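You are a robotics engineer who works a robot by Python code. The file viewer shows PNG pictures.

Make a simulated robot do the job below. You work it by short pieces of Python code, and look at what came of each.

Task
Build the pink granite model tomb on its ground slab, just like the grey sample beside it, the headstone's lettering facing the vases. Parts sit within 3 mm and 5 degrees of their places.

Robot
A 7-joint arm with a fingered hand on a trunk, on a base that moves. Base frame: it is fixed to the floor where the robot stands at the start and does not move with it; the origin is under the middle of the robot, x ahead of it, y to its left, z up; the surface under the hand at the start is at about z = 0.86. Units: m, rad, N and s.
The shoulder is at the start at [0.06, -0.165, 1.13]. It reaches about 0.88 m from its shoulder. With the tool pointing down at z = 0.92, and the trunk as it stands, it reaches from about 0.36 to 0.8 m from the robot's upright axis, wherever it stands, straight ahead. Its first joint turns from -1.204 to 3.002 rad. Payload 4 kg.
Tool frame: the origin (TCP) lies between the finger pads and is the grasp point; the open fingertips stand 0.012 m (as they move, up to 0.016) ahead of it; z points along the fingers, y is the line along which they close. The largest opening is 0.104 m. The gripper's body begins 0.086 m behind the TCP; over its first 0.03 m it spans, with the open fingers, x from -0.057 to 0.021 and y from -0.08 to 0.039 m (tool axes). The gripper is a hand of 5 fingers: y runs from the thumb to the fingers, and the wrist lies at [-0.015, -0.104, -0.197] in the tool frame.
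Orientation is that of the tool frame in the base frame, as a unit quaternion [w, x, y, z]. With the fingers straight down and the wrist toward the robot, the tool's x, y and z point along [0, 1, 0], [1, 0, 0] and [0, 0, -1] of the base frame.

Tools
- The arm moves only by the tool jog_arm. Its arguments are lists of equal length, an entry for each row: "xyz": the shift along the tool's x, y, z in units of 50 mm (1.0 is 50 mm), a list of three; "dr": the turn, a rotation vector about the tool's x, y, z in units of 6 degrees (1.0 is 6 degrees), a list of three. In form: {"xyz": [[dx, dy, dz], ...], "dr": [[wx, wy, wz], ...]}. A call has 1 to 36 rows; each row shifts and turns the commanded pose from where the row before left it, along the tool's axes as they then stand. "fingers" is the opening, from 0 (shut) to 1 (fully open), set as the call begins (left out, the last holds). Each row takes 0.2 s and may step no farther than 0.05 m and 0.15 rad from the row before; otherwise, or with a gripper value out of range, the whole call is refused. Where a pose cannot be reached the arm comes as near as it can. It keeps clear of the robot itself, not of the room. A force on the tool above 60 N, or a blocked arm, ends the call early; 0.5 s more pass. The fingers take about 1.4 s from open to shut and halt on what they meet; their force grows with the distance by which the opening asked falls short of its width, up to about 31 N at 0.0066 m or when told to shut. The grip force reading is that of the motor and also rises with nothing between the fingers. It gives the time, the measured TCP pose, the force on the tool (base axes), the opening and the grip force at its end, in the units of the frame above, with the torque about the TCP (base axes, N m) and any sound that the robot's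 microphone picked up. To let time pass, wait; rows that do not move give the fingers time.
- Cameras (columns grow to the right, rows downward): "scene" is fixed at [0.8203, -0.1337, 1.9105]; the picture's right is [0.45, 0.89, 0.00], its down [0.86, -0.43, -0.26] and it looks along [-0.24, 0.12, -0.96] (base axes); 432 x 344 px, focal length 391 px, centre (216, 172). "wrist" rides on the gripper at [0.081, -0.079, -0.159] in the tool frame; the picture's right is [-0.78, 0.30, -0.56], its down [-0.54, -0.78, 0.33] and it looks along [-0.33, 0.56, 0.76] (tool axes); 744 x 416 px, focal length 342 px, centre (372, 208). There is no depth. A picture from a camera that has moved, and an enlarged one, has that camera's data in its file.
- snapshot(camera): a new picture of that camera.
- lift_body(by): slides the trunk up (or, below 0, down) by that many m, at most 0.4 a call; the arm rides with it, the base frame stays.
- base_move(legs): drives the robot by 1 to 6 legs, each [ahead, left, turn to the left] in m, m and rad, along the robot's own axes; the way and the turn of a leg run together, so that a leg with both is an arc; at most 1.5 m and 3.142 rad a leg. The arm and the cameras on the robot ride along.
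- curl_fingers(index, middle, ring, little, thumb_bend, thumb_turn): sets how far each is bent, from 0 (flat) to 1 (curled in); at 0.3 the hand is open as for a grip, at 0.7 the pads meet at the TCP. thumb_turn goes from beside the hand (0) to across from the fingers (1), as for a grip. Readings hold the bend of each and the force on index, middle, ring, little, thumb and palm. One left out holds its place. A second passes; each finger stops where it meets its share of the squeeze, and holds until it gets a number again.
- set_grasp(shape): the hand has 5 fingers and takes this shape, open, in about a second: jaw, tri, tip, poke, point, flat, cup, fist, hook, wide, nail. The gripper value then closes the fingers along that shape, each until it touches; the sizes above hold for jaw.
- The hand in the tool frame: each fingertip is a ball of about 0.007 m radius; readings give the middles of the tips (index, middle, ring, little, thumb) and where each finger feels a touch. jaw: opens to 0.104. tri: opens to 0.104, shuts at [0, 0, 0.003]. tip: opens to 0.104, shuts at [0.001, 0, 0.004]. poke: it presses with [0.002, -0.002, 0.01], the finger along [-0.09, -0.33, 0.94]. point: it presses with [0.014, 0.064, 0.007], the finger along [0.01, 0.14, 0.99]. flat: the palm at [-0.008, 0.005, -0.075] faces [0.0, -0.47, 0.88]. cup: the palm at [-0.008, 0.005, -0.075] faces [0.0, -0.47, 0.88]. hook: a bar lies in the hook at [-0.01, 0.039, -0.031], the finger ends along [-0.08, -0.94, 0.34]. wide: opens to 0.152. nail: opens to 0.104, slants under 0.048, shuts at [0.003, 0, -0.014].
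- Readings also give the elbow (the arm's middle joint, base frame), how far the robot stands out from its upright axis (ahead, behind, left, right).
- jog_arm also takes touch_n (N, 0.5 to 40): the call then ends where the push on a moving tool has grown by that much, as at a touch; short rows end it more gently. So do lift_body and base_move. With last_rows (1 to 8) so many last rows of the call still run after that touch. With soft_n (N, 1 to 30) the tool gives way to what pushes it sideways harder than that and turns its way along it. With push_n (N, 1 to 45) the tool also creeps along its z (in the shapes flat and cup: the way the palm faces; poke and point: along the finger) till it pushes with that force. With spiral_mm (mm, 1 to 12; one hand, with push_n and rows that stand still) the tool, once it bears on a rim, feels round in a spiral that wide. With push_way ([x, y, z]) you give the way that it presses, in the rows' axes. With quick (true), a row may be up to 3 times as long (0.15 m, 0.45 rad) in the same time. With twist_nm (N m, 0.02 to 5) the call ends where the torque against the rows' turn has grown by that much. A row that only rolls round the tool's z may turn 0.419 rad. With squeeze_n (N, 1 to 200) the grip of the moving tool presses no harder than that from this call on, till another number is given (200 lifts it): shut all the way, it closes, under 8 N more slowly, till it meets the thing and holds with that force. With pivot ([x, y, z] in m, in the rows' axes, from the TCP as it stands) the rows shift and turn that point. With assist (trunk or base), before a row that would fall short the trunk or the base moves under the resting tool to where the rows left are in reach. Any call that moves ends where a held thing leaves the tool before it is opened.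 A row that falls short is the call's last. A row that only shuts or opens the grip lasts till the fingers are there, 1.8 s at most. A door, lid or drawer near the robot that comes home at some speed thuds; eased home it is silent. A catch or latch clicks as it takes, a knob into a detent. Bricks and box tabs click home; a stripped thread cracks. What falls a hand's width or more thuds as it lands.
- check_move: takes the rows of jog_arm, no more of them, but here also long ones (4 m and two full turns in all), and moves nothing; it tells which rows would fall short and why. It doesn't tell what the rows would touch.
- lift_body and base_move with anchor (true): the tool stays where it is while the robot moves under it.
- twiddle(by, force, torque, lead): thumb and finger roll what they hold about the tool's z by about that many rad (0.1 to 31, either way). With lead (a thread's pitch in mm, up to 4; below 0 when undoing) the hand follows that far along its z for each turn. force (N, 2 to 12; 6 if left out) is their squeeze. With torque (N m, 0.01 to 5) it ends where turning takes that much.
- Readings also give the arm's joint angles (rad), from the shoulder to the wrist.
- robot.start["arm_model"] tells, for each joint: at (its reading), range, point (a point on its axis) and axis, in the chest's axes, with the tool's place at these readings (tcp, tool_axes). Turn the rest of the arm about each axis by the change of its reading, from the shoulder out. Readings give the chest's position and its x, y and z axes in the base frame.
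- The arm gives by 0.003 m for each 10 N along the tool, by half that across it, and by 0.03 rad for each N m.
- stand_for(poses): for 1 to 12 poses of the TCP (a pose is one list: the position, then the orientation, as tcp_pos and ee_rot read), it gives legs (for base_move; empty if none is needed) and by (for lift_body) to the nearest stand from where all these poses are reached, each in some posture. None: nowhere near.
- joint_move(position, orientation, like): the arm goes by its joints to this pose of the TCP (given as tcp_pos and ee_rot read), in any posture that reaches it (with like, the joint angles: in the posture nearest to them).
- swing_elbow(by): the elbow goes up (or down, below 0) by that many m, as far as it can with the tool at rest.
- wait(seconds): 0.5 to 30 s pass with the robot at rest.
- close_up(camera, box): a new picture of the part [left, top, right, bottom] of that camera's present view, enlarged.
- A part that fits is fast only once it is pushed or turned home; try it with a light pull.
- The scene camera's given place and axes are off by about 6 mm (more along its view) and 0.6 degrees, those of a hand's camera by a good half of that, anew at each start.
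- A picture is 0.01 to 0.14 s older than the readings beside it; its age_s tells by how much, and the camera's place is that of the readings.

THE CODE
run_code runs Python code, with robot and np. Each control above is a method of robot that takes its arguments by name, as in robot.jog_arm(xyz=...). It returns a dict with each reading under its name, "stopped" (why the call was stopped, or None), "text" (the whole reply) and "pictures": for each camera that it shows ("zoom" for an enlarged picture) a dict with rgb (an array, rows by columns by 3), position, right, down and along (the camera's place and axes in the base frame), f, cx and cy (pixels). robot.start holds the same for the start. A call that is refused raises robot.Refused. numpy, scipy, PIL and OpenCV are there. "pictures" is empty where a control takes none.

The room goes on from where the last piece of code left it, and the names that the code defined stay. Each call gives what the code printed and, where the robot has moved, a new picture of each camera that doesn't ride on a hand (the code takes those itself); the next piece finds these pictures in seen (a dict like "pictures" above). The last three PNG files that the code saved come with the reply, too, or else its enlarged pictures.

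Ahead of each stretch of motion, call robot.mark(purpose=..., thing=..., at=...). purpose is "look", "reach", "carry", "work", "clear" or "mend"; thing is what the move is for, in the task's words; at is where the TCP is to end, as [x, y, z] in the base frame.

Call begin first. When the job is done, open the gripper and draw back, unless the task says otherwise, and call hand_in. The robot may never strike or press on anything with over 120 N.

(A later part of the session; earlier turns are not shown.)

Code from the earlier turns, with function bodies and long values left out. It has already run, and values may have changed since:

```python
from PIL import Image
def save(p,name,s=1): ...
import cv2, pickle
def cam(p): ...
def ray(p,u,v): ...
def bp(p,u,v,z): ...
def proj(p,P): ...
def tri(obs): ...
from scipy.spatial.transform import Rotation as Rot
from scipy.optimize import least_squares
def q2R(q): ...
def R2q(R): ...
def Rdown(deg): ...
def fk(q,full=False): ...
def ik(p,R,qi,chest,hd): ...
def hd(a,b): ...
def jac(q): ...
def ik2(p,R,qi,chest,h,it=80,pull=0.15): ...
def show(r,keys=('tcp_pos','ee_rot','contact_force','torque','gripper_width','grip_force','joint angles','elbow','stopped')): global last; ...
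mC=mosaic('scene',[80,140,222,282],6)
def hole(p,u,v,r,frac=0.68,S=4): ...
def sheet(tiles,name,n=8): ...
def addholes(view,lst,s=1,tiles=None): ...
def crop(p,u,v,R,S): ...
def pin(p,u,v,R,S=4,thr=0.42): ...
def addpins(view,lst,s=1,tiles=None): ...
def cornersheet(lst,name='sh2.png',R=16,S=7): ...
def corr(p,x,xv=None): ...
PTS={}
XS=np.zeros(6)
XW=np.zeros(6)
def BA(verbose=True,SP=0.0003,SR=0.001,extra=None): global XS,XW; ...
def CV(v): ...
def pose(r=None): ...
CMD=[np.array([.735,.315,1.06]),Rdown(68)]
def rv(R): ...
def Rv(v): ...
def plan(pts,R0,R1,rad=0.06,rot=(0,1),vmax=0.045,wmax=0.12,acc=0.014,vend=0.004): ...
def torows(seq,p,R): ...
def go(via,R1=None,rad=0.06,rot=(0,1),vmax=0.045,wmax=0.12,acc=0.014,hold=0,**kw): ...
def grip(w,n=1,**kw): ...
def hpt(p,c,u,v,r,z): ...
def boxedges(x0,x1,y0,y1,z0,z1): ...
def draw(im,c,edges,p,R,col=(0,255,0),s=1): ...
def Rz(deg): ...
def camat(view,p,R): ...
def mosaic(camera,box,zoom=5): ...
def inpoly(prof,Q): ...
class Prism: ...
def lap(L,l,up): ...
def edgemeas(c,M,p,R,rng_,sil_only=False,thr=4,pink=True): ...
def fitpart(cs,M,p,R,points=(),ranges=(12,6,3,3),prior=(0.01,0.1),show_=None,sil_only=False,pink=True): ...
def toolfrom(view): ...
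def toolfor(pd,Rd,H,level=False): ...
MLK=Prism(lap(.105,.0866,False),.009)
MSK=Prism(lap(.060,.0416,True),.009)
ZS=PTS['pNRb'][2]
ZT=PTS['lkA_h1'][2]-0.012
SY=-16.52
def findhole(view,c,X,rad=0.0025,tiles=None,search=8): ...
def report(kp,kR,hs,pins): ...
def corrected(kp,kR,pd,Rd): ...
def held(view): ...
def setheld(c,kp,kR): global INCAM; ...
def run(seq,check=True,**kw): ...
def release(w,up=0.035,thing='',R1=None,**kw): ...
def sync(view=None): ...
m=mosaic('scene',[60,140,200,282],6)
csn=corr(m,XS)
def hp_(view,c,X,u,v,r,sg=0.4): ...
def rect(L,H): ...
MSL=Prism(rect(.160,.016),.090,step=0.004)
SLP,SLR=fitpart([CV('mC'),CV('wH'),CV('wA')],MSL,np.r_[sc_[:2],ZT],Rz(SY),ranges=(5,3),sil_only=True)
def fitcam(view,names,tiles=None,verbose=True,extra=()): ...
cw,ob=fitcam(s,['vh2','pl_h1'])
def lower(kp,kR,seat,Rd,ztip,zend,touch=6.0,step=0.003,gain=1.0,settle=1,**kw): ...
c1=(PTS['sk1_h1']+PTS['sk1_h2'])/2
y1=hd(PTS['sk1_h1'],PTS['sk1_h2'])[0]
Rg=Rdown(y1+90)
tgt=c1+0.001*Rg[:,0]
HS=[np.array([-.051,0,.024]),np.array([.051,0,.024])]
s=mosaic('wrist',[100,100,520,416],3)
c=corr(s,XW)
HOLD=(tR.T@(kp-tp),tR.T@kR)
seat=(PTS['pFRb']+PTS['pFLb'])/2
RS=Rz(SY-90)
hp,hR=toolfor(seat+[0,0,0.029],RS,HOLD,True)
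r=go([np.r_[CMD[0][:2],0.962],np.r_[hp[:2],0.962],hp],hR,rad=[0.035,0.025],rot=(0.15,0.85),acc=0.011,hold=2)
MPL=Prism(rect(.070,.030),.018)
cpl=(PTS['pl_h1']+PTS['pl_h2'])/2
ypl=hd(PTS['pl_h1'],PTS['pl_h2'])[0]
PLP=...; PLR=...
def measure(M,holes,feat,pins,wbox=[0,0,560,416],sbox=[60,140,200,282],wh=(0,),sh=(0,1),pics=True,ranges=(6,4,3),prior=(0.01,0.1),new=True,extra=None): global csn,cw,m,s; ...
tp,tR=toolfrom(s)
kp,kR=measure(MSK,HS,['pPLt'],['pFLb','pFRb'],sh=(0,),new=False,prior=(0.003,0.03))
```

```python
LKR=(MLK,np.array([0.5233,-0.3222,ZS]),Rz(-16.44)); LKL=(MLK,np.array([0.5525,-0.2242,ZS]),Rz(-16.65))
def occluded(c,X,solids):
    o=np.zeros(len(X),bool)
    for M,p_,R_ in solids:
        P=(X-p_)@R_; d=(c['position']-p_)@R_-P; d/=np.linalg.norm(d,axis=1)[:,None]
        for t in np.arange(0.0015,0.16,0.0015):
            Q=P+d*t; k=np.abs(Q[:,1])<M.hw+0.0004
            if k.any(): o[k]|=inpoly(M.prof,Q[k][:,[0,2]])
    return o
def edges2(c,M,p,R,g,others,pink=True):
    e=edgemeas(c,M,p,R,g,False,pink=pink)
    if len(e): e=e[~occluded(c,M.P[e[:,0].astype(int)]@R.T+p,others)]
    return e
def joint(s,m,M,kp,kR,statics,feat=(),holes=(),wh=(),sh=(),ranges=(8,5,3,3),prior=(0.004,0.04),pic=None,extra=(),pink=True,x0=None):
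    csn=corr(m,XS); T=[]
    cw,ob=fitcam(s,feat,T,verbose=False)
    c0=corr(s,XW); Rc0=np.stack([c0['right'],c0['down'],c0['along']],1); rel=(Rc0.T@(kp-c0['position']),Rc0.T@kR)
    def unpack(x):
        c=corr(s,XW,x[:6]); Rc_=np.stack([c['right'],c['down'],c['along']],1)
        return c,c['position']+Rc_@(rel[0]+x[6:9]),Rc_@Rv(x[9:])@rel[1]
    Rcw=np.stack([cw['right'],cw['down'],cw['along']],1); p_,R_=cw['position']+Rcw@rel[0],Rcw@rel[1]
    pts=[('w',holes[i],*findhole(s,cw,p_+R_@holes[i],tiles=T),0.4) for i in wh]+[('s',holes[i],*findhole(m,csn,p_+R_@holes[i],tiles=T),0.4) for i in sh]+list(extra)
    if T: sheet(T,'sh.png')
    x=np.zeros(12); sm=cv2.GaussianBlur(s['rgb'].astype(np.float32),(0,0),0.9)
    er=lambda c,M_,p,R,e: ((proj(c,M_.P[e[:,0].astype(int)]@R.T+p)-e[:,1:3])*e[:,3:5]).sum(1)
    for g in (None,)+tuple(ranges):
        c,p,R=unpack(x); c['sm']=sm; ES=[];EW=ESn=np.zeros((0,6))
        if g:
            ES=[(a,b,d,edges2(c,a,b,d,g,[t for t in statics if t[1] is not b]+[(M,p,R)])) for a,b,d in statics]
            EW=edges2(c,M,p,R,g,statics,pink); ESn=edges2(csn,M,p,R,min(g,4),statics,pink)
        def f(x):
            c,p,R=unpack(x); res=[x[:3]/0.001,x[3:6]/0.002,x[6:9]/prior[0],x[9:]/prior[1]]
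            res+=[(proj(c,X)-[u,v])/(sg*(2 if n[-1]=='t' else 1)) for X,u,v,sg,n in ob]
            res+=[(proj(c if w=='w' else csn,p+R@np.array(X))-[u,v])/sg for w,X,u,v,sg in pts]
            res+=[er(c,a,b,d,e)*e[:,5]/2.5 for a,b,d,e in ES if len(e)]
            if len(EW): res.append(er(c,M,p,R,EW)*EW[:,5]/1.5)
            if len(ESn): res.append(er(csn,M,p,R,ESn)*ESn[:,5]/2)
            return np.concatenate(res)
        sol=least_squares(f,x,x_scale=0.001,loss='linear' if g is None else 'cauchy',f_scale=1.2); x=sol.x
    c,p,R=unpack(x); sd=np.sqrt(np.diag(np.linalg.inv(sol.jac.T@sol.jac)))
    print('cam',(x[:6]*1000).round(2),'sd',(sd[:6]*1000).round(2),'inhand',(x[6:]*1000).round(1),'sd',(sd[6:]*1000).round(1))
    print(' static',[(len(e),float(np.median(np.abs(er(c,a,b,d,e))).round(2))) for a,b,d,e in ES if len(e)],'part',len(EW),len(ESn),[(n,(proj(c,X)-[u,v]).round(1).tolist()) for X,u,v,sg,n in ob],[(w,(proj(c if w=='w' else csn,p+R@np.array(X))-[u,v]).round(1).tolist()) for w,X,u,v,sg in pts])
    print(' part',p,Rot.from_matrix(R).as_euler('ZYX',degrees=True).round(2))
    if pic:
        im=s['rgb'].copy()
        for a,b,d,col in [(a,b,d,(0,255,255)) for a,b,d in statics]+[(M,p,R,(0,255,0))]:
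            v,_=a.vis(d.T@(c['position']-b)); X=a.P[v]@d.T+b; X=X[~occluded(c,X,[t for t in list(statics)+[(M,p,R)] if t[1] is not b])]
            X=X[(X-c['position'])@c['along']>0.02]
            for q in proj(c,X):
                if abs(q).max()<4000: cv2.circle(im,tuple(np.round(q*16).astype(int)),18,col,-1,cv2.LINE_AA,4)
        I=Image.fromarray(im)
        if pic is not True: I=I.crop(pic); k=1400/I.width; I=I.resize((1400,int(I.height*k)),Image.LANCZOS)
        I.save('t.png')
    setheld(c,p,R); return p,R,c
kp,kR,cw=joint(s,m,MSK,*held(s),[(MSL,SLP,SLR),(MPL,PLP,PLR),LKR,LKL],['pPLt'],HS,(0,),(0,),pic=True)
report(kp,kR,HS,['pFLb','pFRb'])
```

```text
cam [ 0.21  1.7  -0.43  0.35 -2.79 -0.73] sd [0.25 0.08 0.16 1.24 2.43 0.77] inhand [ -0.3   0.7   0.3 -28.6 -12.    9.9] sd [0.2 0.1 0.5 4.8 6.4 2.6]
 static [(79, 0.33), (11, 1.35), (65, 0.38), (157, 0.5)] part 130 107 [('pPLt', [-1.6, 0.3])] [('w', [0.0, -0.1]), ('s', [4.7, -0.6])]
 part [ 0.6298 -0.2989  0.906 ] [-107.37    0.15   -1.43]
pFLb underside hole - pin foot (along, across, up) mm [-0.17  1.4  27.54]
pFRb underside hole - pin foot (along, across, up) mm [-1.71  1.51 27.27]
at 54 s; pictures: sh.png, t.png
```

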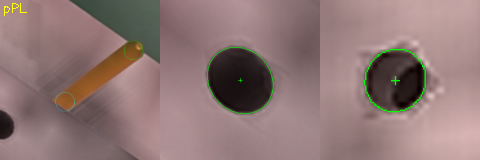

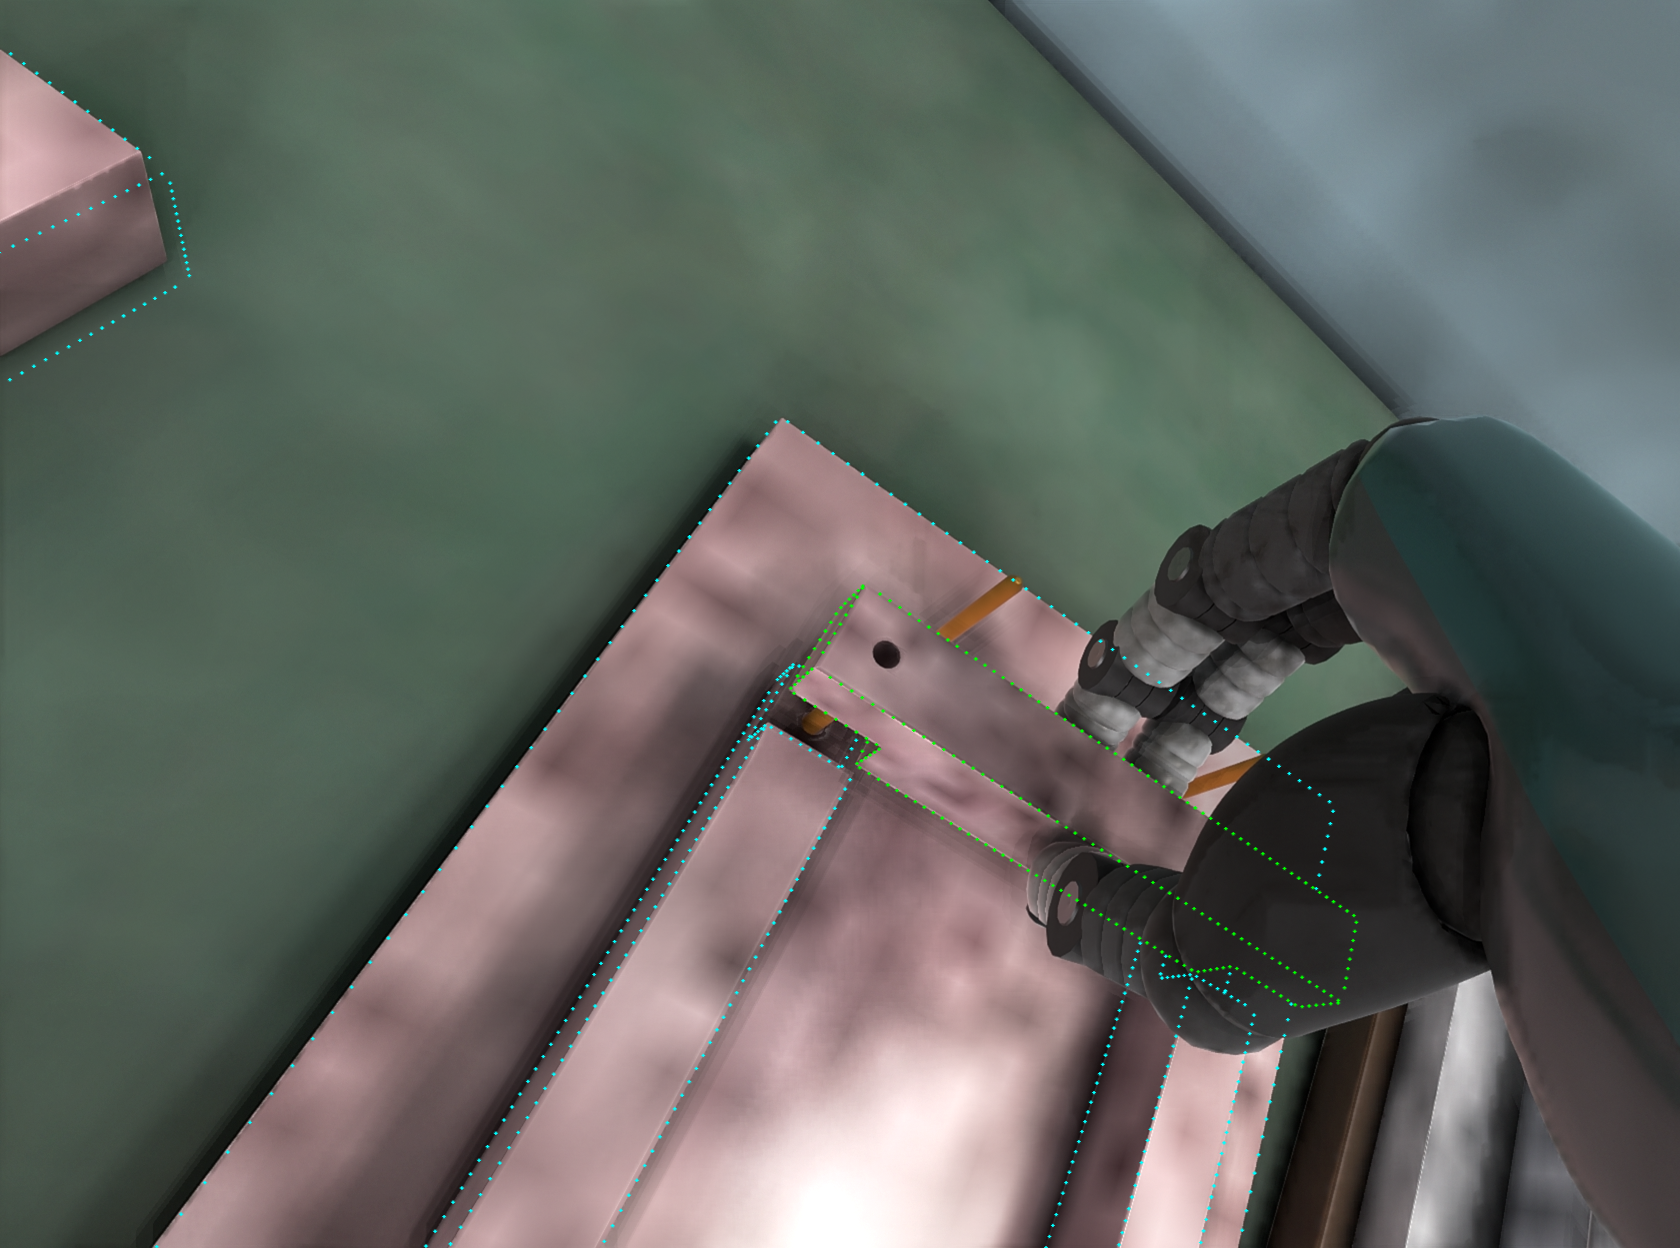

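```python
m2=mosaic('scene',[80,140,222,282],6); c=corr(m2,XS); print(m2['position'],m2['along'],mC['position'],mC['along'])
im=m2['rgb'].copy()
for n in ['vh1','vh2','pNLt','pNRt','pPLb','pPLt','pl_h1','pl_h2','sFL','sFR','sNL']:
    cv2.drawMarker(im,tuple(np.round(proj(c,PTS[n])).astype(int)),(0,255,0),cv2.MARKER_CROSS,7,1)
Image.fromarray(im).resize((1278,1278),Image.LANCZOS).save('t.png')
for n,rad in [('vh2',.0055),('pl_h1',.0025),('pl_h2',.0025)]:
    print(n,np.array(findhole(m2,c,PTS[n],rad,search=16))-proj(c,PTS[n]))
print(pin(m2,*proj(c,(PTS['pPLb']+PTS['pPLt'])/2),24)[:2],proj(c,PTS['pPLt']),proj(c,PTS['pPLb']))
```

```text
[ 0.8203 -0.1337  1.9105] [-0.2365  0.118  -0.9644] [ 0.8203 -0.1337  1.9105] [-0.2365  0.118  -0.9644]
vh2 [-1.6057  0.6771]
pl_h1 [ 0.525  -0.0839]
pl_h2 [ 3.8867 -0.0023]
((np.float64(359.9072120686585), np.float64(692.630878452235)), (np.float64(376.8622684157507), np.float64(698.0097043049017))) [364.7846 691.1785] [382.2012 697.2341]
at 54 s; pictures: t.png
```

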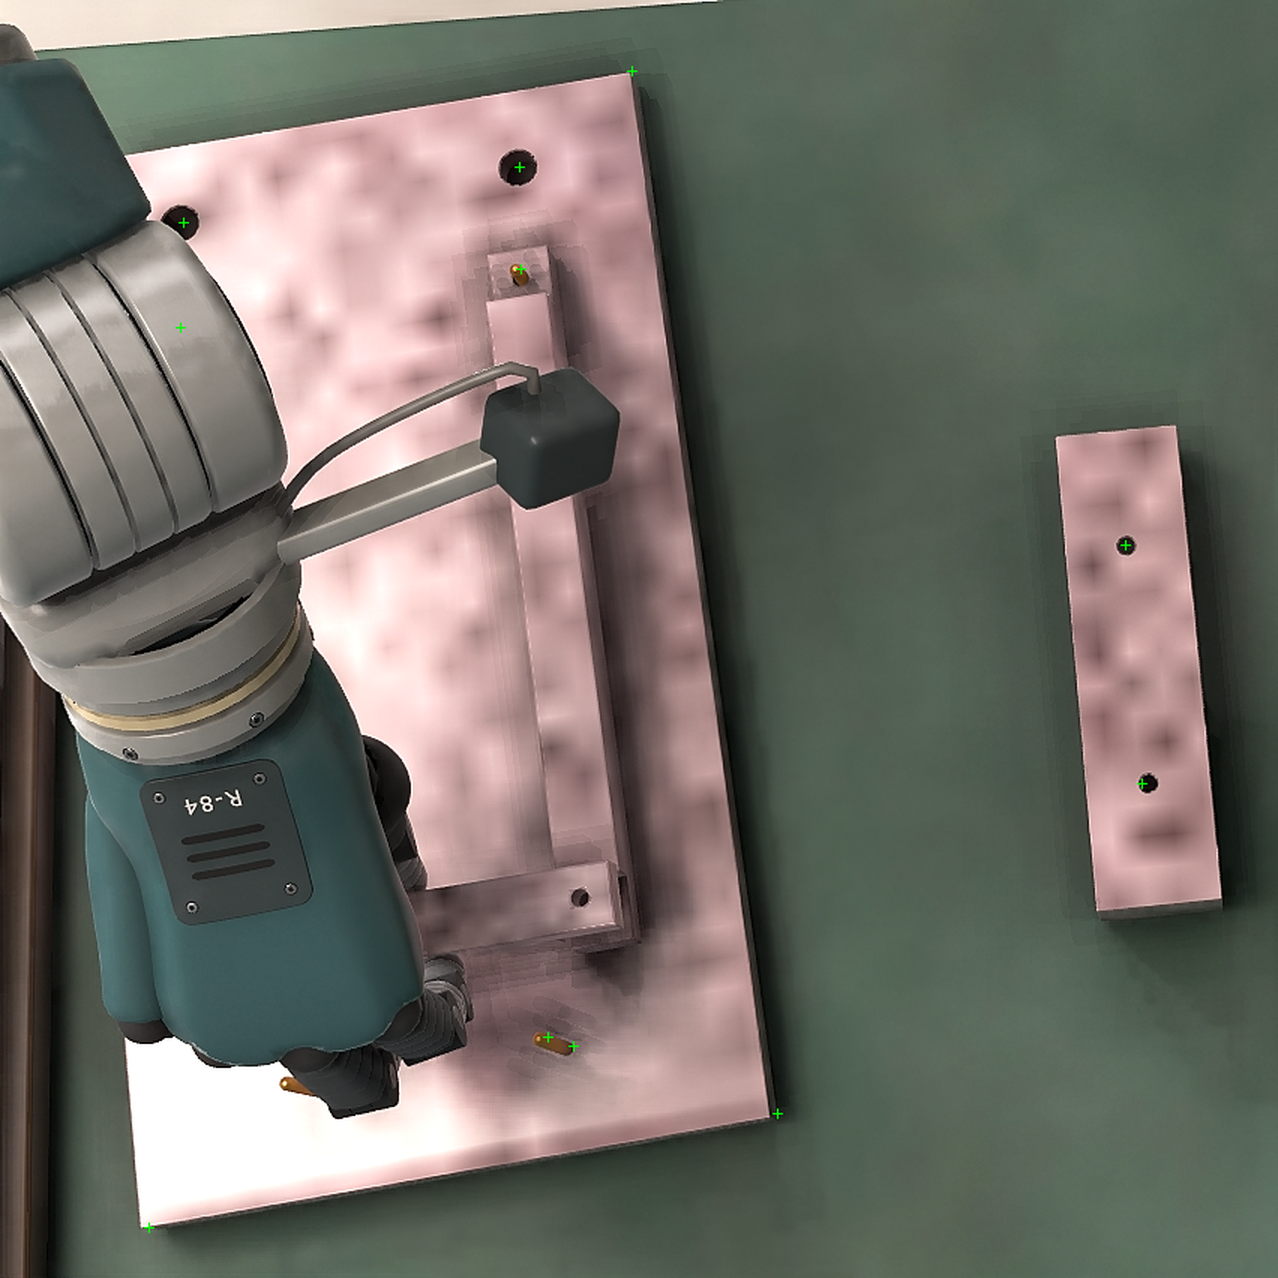

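```python
SLN=['vh1','vh2','sNR','sNL','sFR','sFL']+[a+b for a in['pNR','pNL','pFR','pFL','pPR','pPL'] for b in 'tb']
E0=edgemeas(CV('mC'),MSL,SLP,SLR,3,False); c0_=CV('mC')
def slabedges(c,p,R,g):
    # top edges only, pink inside
    e=edgemeas(c,MSL,p,R,g,False); return e[MSL.P[e[:,0].astype(int)][:,2]>0.0159]
def edgeres(c,M,p,R,e): return ((proj(c,M.P[e[:,0].astype(int)]@R.T+p)-e[:,1:3])*e[:,3:5]).sum(1)
e=slabedges(c0_,SLP,SLR,3); BIAS=dict(zip(e[:,0].astype(int),edgeres(c0_,MSL,SLP,SLR,e)))
def updateslab(view,feat):
    global SLP,SLR,SY,LKR,LKL
    c=corr(view,XS); ob=[]
    for n in feat:
        if n[:2]=='vh': ob.append((PTS[n],*findhole(view,c,PTS[n],.0055),0.3))
        else:
            tp_,bs,w,t=pin(view,*proj(c,(PTS[n+'b']+PTS[n+'t'])/2),24); ob+=[(PTS[n+'t'],*tp_,0.4),(PTS[n+'b'],*bs,0.5)]
    c0=np.r_[SLP[:2],0]; x=np.zeros(3)
    mv=lambda x,X: (X-c0)@Rz(np.degrees(x[2])).T+c0+[x[0],x[1],0]
    for g in(None,4,3):
        if g: e=slabedges(c,mv(x,SLP),Rz(np.degrees(x[2]))@SLR,g); e=e[[int(i) in BIAS for i in e[:,0]]]; bi=np.array([BIAS[int(i)] for i in e[:,0]])
        def f(x):
            res=[x/[.01,.01,.05]]+[(proj(c,mv(x,X))-[u,v])/sg for X,u,v,sg in ob]
            if g: res.append((edgeres(c,MSL,mv(x,SLP),Rz(np.degrees(x[2]))@SLR,e)-bi)/1.0)
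            return np.concatenate(res)
        x=least_squares(f,x,x_scale=0.001,loss='cauchy' if g else 'linear').x
    print('slab shift mm, mrad',(x*1000).round(2),len(e),[(proj(c,mv(x,X))-[u,v]).round(1).tolist() for X,u,v,sg in ob])
    D=Rz(np.degrees(x[2]))
    for n in SLN: PTS[n]=mv(x,PTS[n])
    for k,(M,p_,R_) in PLACED.items(): PLACED[k]=(M,mv(x,p_),D@R_)
    SLP=mv(x,SLP); SLR=D@SLR; SY+=np.degrees(x[2])
PLACED={'R':LKR,'L':LKL}; PTS0={k:v.copy() for k,v in PTS.items()}
updateslab(m2,['vh2','pPL']); print(SY)
c=corr(m2,XS)
for n in('pl_h1','pl_h2'): PTS[n]=bp(c,*findhole(m2,c,PTS[n],.0025,search=16),PTS[n][2])
cpl=(PTS['pl_h1']+PTS['pl_h2'])/2; ypl=hd(PTS['pl_h1'],PTS['pl_h2'])[0]; PLP,PLR=np.r_[cpl[:2],ZT],Rz(ypl); print(PLP,ypl)
STATIC=[(MSL,SLP,SLR),(MPL,PLP,PLR)]
kp,kR,cw=joint(s,m,MSK,*held(s),STATIC+list(PLACED.values()),['pPLt'],HS,(0,),(0,),pic=True)
report(kp,kR,HS,['pFLb','pFRb'])
```

```text
slab shift mm, mrad [-0.49 -1.52 -4.78] 58 [[-0.4, 0.1], [-0.4, -0.2], [0.3, 0.5]]
-16.794022337582035
[ 0.649  -0.0846  0.8625] -20.899640912422207
cam [-0.7  -0.04 -0.28 -0.88 -5.6  -2.97] sd [0.17 0.06 0.12 0.96 2.03 0.63] inhand [-0.2 -0.   0.4  0.  -3.3 -0.7] sd [0.2 0.1 0.4 4.3 6.1 2.4]
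 static [(80, 0.62), (47, 0.6), (65, 0.37), (160, 0.5)] part 129 108 [('pPLt', [-0.8, -0.4])] [('w', [0.0, -0.1]), ('s', [-0.0, 0.0])]
 part [ 0.6291 -0.3007  0.9057] [-107.41    0.25   -1.38]
pFLb underside hole - pin foot (along, across, up) mm [-0.49  1.51 27.39]
pFRb underside hole - pin foot (along, across, up) mm [-1.59  1.62 26.93]
at 54 s; pictures: sh.png, t.png
```

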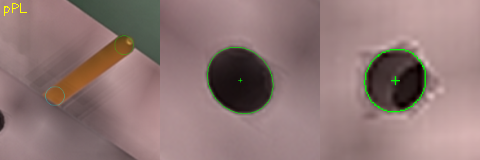

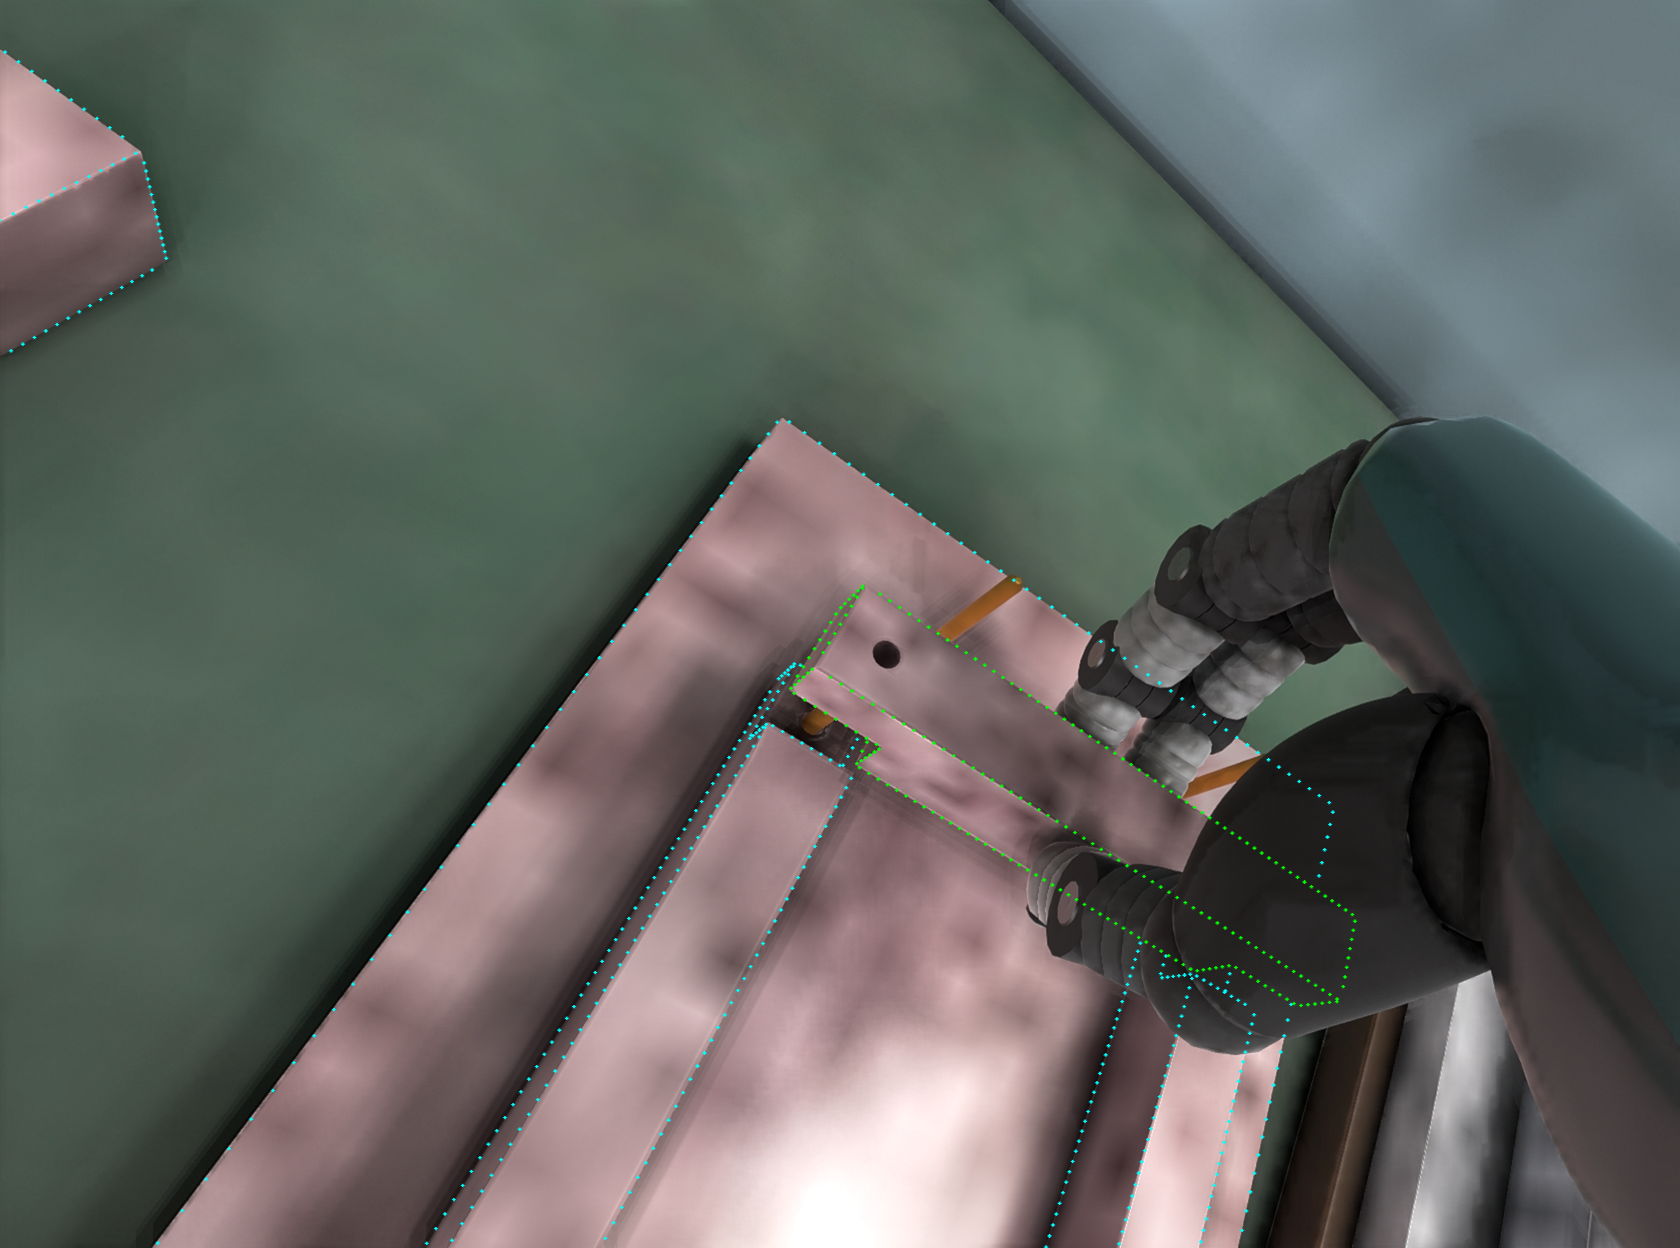

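```python
seat=(PTS['pFRb']+PTS['pFLb'])/2; RS=Rz(SY-90); A_=Rz(SY)[:,0]; B_=Rz(SY)[:,1]
p1,R1=corrected(kp,kR,seat+0.0005*A_+[0,0,0.0255],RS)
seq=[(p1,R1)]+[(p1-[0,0,d],R1) for d in(0.003,0.007,0.0105,0.0115,0.0115)]
r=run(seq,touch_n=3)
s=mosaic('wrist',[0,0,560,416],3); m=mosaic('scene',[80,200,180,282],6)
kp,kR,cw=joint(s,m,MSK,*held(s),STATIC+list(PLACED.values()),['pPLt'],HS,(0,),(0,),pic=(650,450,1400,1150))
report(kp,kR,HS,['pFLb','pFRb'])
for k in 'LR':
    M,p_,R_=PLACED[k]; c=corr(m2,XS)
    a,b=fitpart([cw],M,p_,R_,ranges=(4,3),prior=(0.0004,0.002)); print(k,(Rz(SY).T@(a+b@[.096,0,0]-PTS['pF'+k+'b'])*1000).round(2))
```

```text
tcp_pos [0.6336, -0.3027, 0.91]; ee_rot [0.013, 0.795, 0.607, 0.004]; contact_force [0.8, 0.6, -0.7]; torque [-0.01, 0.02, 0.0]; gripper_width 0.014; grip_force 15.0; joint angles [1.222, 1.216, -1.506, 1.649, 1.108, -0.698, 0.489]; elbow [0.217, -0.2748, 1.1886]; stopped None; 
rows 6 t 55.4 err mm [ 1.9 -0.  -0.1] mrad [-4.7 -0.4  1.3] mean None
cam [-0.31  1.45 -0.58 -0.82 -7.09 -0.92] sd [0.15 0.05 0.11 0.96 1.94 0.61] inhand [-0.1 -0.   0.1 -1.1 -2.7  5.4] sd [0.2 0.1 0.3 4.1 6.  2.4]
 static [(77, 0.54), (35, 0.59), (59, 0.44), (154, 0.49)] part 128 111 [('pPLt', [-0.8, -0.1])] [('w', [0.2, -0.1]), ('s', [0.0, 0.1])]
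 part [ 0.6321 -0.3033  0.892 ] [-107.06    0.3     0.25]
pFLb underside hole - pin foot (along, across, up) mm [ 2.77 -0.14 13.7 ]
pFRb underside hole - pin foot (along, across, up) mm [ 2.28 -0.03 13.15]
fit [ 0.5525 -0.2261  0.8781] ypr [-16.87   0.03  -0.05] n [157] sd [0.2  0.13 0.48 1.9  2.41 0.88] pts []
L [ 0.04 -0.31 -0.49]
fit [ 0.5226 -0.3235  0.8786] ypr [-16.75  -0.04   0.01] n [59] sd [0.4  0.27 0.31 1.94 2.22 2.08] pts []
R [-0.44  0.08  0.06]
at 55 s; pictures: scene, sh.png, t.png
```

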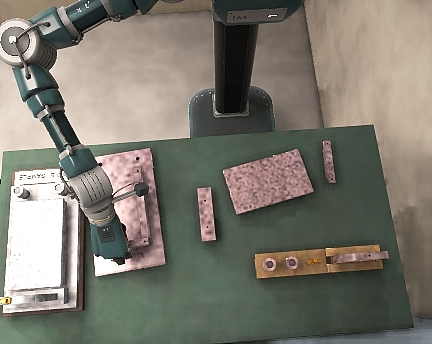

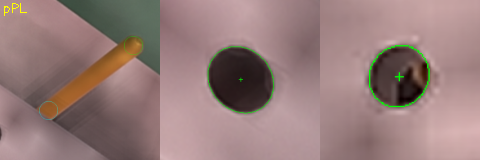

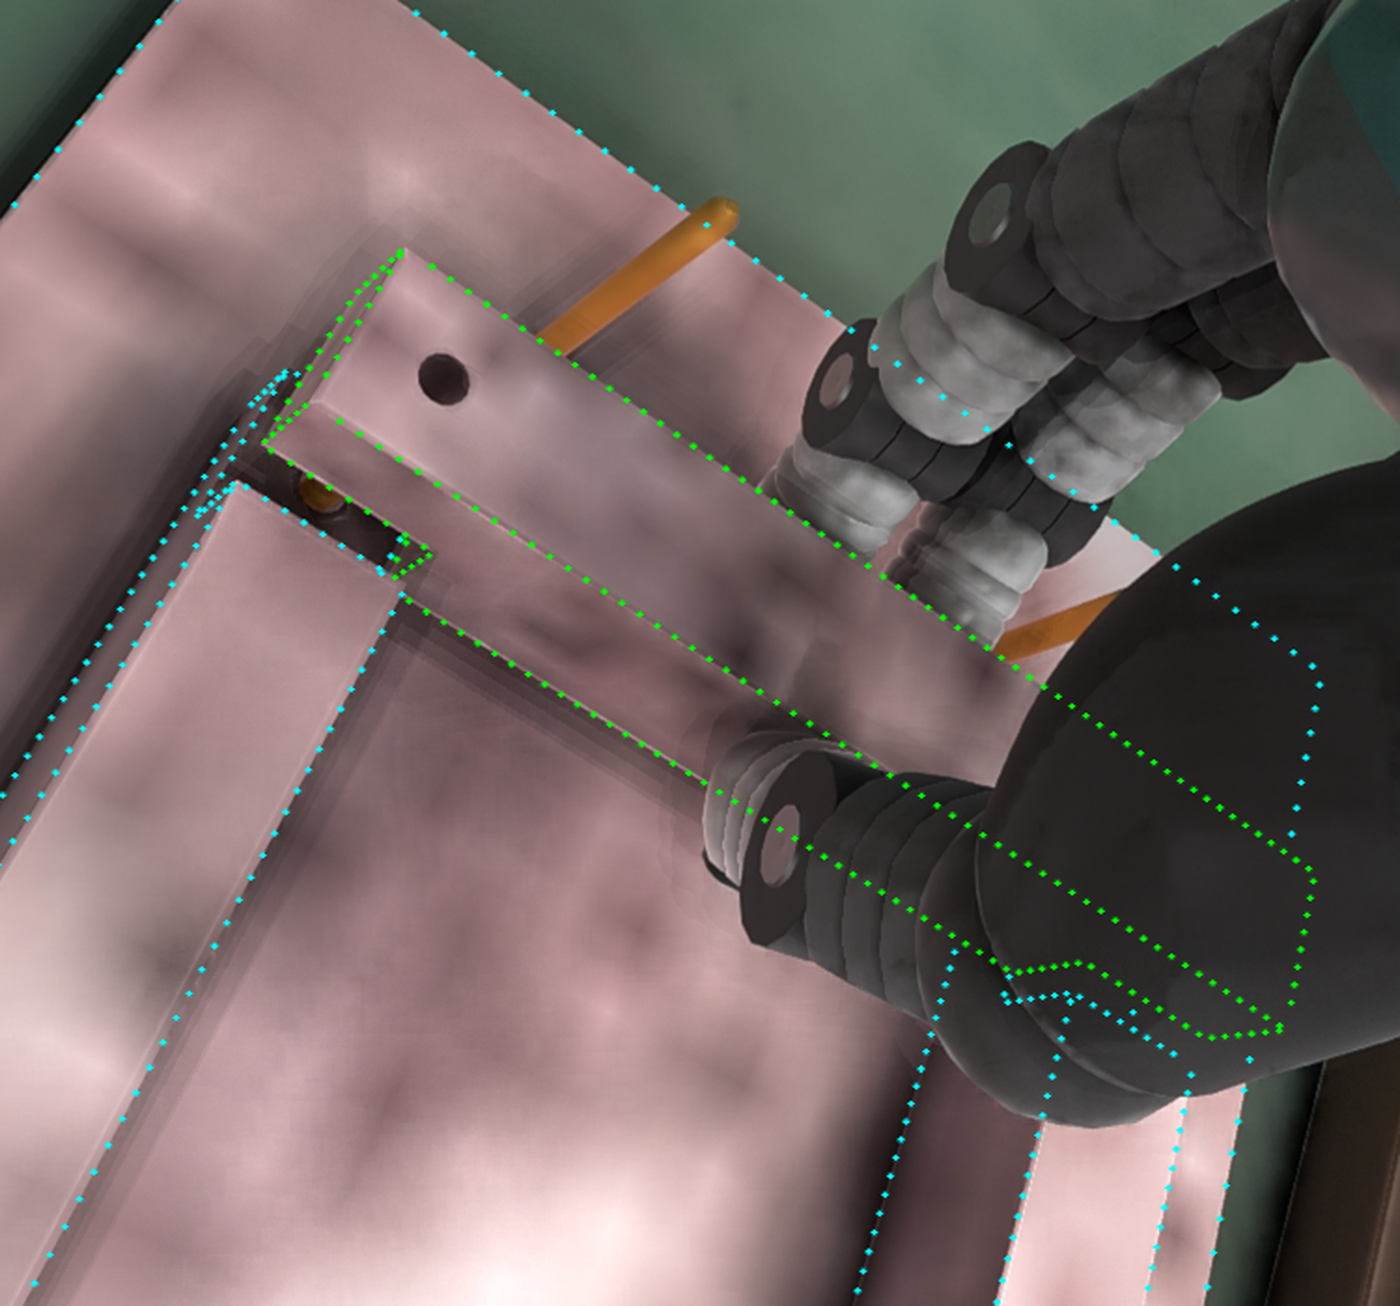

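```python
def path_in(kp,kR,seat,Rd,wps,**kw):
    seq=[]
    for al,ac,up in wps: seq.append(corrected(kp,kR,seat+A_*al/1000+B_*ac/1000+[0,0,up/1000],Rd))
    return run(seq,**kw)
r=path_in(kp,kR,seat,RS,[(1.5,-.1,13),(1.1,-.1,11.5),(0.7,-.1,10.3),(0.2,-.1,9.7),(0.1,-.1,8.5),(0.1,-.1,6),(0.1,-.1,3),(0.1,-.1,0.5),(0.1,-.1,-1.5)],touch_n=5)
s=mosaic('wrist',[0,0,560,416],3); m=mosaic('scene',[80,200,180,282],6)
kp,kR,cw=joint(s,m,MSK,*held(s),STATIC+list(PLACED.values()),['pPLt'],HS,(),(),pic=(650,450,1400,1150))
report(kp,kR,HS,['pFLb','pFRb'])
```

```text
tcp_pos [0.6321, -0.3026, 0.8954]; ee_rot [0.012, 0.793, 0.609, 0.004]; contact_force [-1.3, 0.2, 0.7]; torque [-0.02, 0.02, -0.04]; gripper_width 0.0138; grip_force 14.6; joint angles [1.196, 1.206, -1.511, 1.634, 1.091, -0.672, 0.494]; elbow [0.2178, -0.2754, 1.184]; stopped None; 
rows 9 t 57.7 err mm [ 2.7 -0.7  0.2] mrad [ 0.7 -4.8  2.4] mean None
cam [-1.41  0.12  0.06 -1.12 -5.73 -0.15] sd [0.14 0.04 0.1  0.97 1.86 0.59] inhand [ 0.1  0.3 -0.2 -1.5 -0.2  0.5] sd [0.2 0.1 0.4 6.  9.1 3.1]
 static [(77, 0.19), (27, 0.55), (51, 0.29), (152, 0.6)] part 107 102 [('pPLt', [-2.1, -0.7])] []
 part [ 0.63   -0.3031  0.8779] [-106.8     0.18    0.01]
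pFLb underside hole - pin foot (along, across, up) mm [ 0.51 -0.53 -0.55]
pFRb underside hole - pin foot (along, across, up) mm [ 0.49 -0.43 -0.88]
at 58 s; pictures: scene, sh.png, t.png
```

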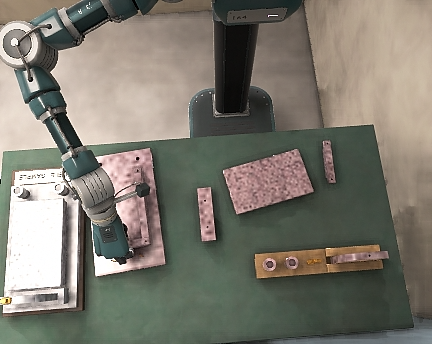

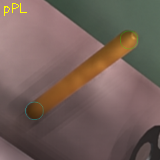

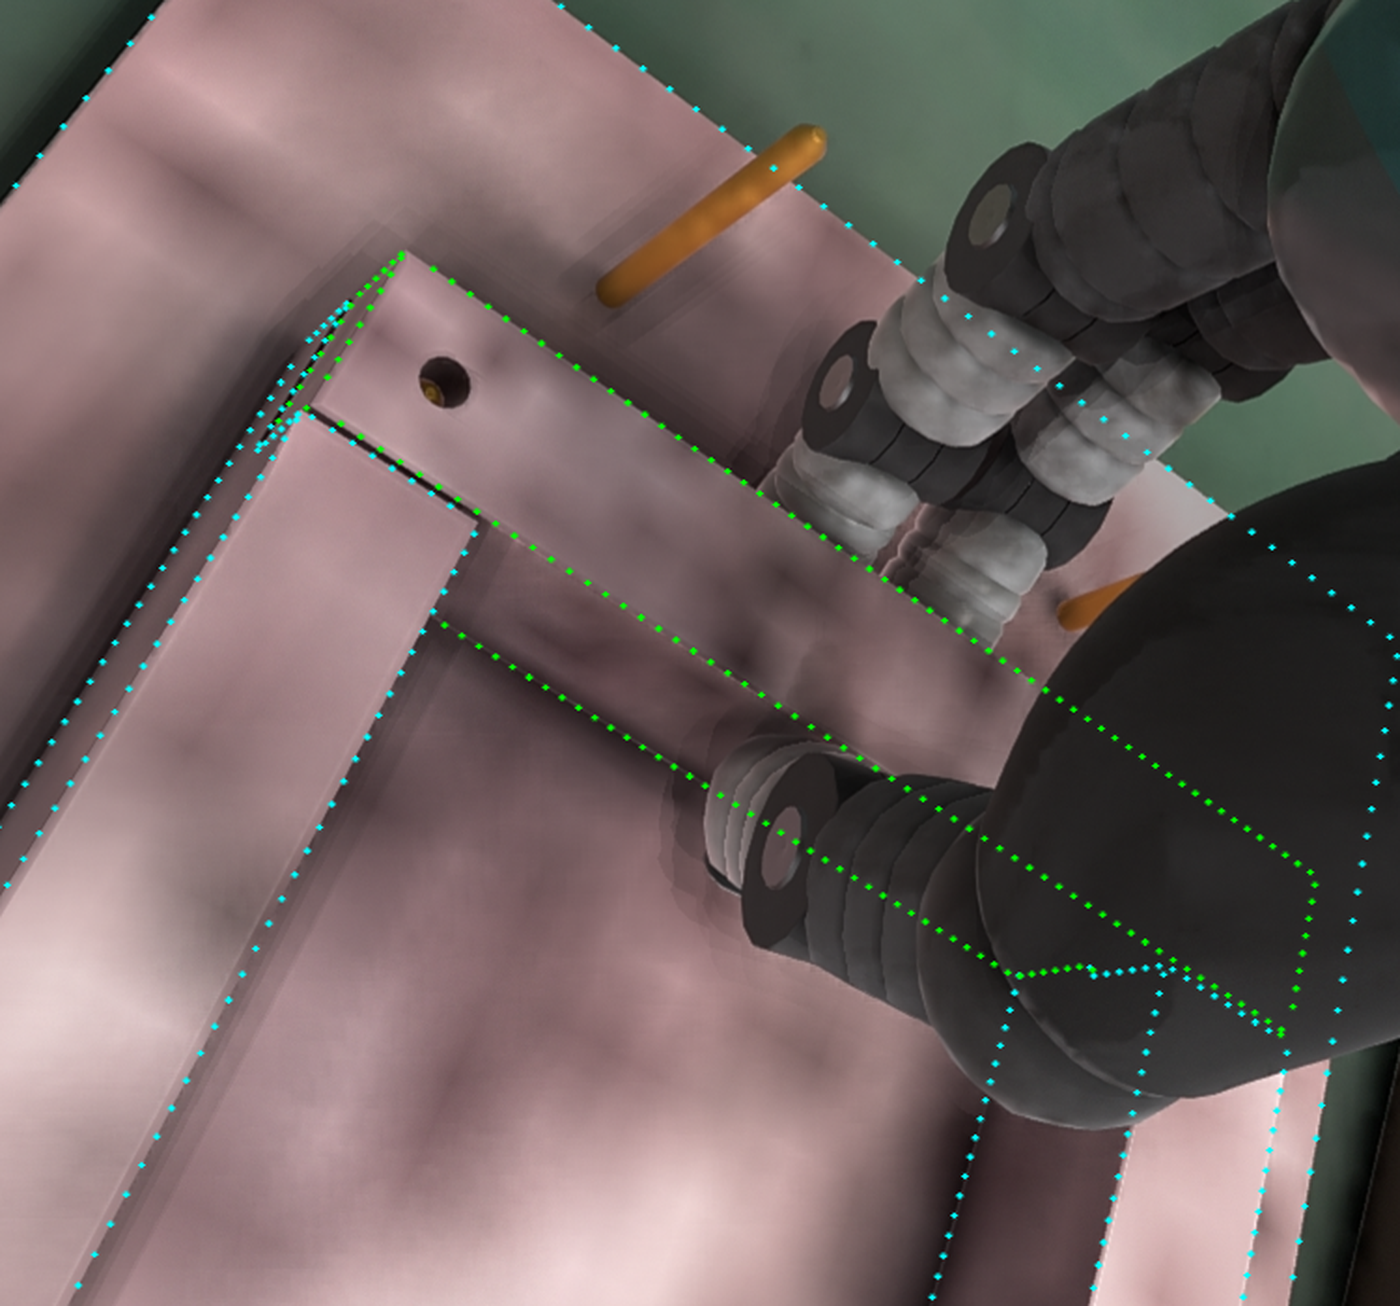

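```python
PLACED['H']=(MSK,np.r_[kp[:2],ZS],Rz(SY-90))
r=release(0.36,0.04,'short kerb'); sync()
c2=(PTS['sk2_h1']+PTS['sk2_h2'])/2; y2=hd(PTS['sk2_h1'],PTS['sk2_h2'])[0]; Rg=Rdown(y2+90); tgt=c2+0.0005*Rg[:,0]; tgt[2]=ZT+0.0175
robot.mark(purpose='reach',thing='second short kerb',at=tgt.tolist())
r=go([np.r_[CMD[0][:2]+[0.0,0.03],0.975],tgt+[0,0,0.085],tgt],Rg,rad=[0.04,0.05],rot=(0.08,0.8),acc=0.012)
s=mosaic('wrist',[100,100,520,416],3); c=corr(s,XW); im=s['rgb'].copy()
draw(im,c,MSK.edges,np.r_[c2[:2],ZT],Rz(y2)); Image.fromarray(im).resize((945,711),Image.LANCZOS).save('t.png'); print(r['fingertips'],r['finger forces'])
m3=mosaic('scene',[80,140,222,282],6); save(m3,'t2.png',1.3); updateslab(m3,['vh1','vh2','pPL','pPR'])
```

```text
tcp_pos [0.6305, -0.3012, 0.9339]; ee_rot [0.012, 0.793, 0.609, 0.004]; contact_force [-0.8, 0.3, -0.1]; torque [-0.02, 0.0, 0.02]; gripper_width 0.0375; grip_force 0.1; joint angles [1.25, 1.239, -1.471, 1.684, 1.145, -0.759, 0.461]; elbow [0.209, -0.2775, 1.1933]; stopped None; 
rows 4 t 59.9 err mm [ 1.1  0.7 -1.3] mrad [ 0.7 -4.8  2.4] mean None
tcp_pos [0.668, 0.2791, 0.8811]; ee_rot [-0.003, 0.213, 0.977, -0.002]; contact_force [-0.8, -0.5, 1.0]; torque [0.01, -0.02, -0.04]; gripper_width 0.0375; grip_force 0.1; joint angles [1.241, 0.183, -1.676, 1.702, 1.218, -0.815, 0.017]; elbow [0.4917, -0.1042, 1.1209]; stopped None; 
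rows 20 t 64.4 err mm [-0.7 -1.4  1.1] mrad [-2.7  6.7 -6.4] mean None
[[0.0089, 0.0269, 0.0043], [-0.0084, 0.0262, 0.0032], [-0.0258, -0.0066, -0.0561], [-0.0354, -0.0078, -0.0617], [-0.0002, -0.0269, 0.0034]] [0.0, 0.0, 0.1, 0.0, 0.1, 0.0]
slab shift mm, mrad [ 0.04 -0.03  0.3 ] 78 [[-0.0, -0.1], [-0.3, 0.0], [0.0, -0.1], [0.3, 0.5], [-0.1, -0.3], [-0.1, 0.3]]
at 64 s; pictures: scene, t.png, t2.png
```

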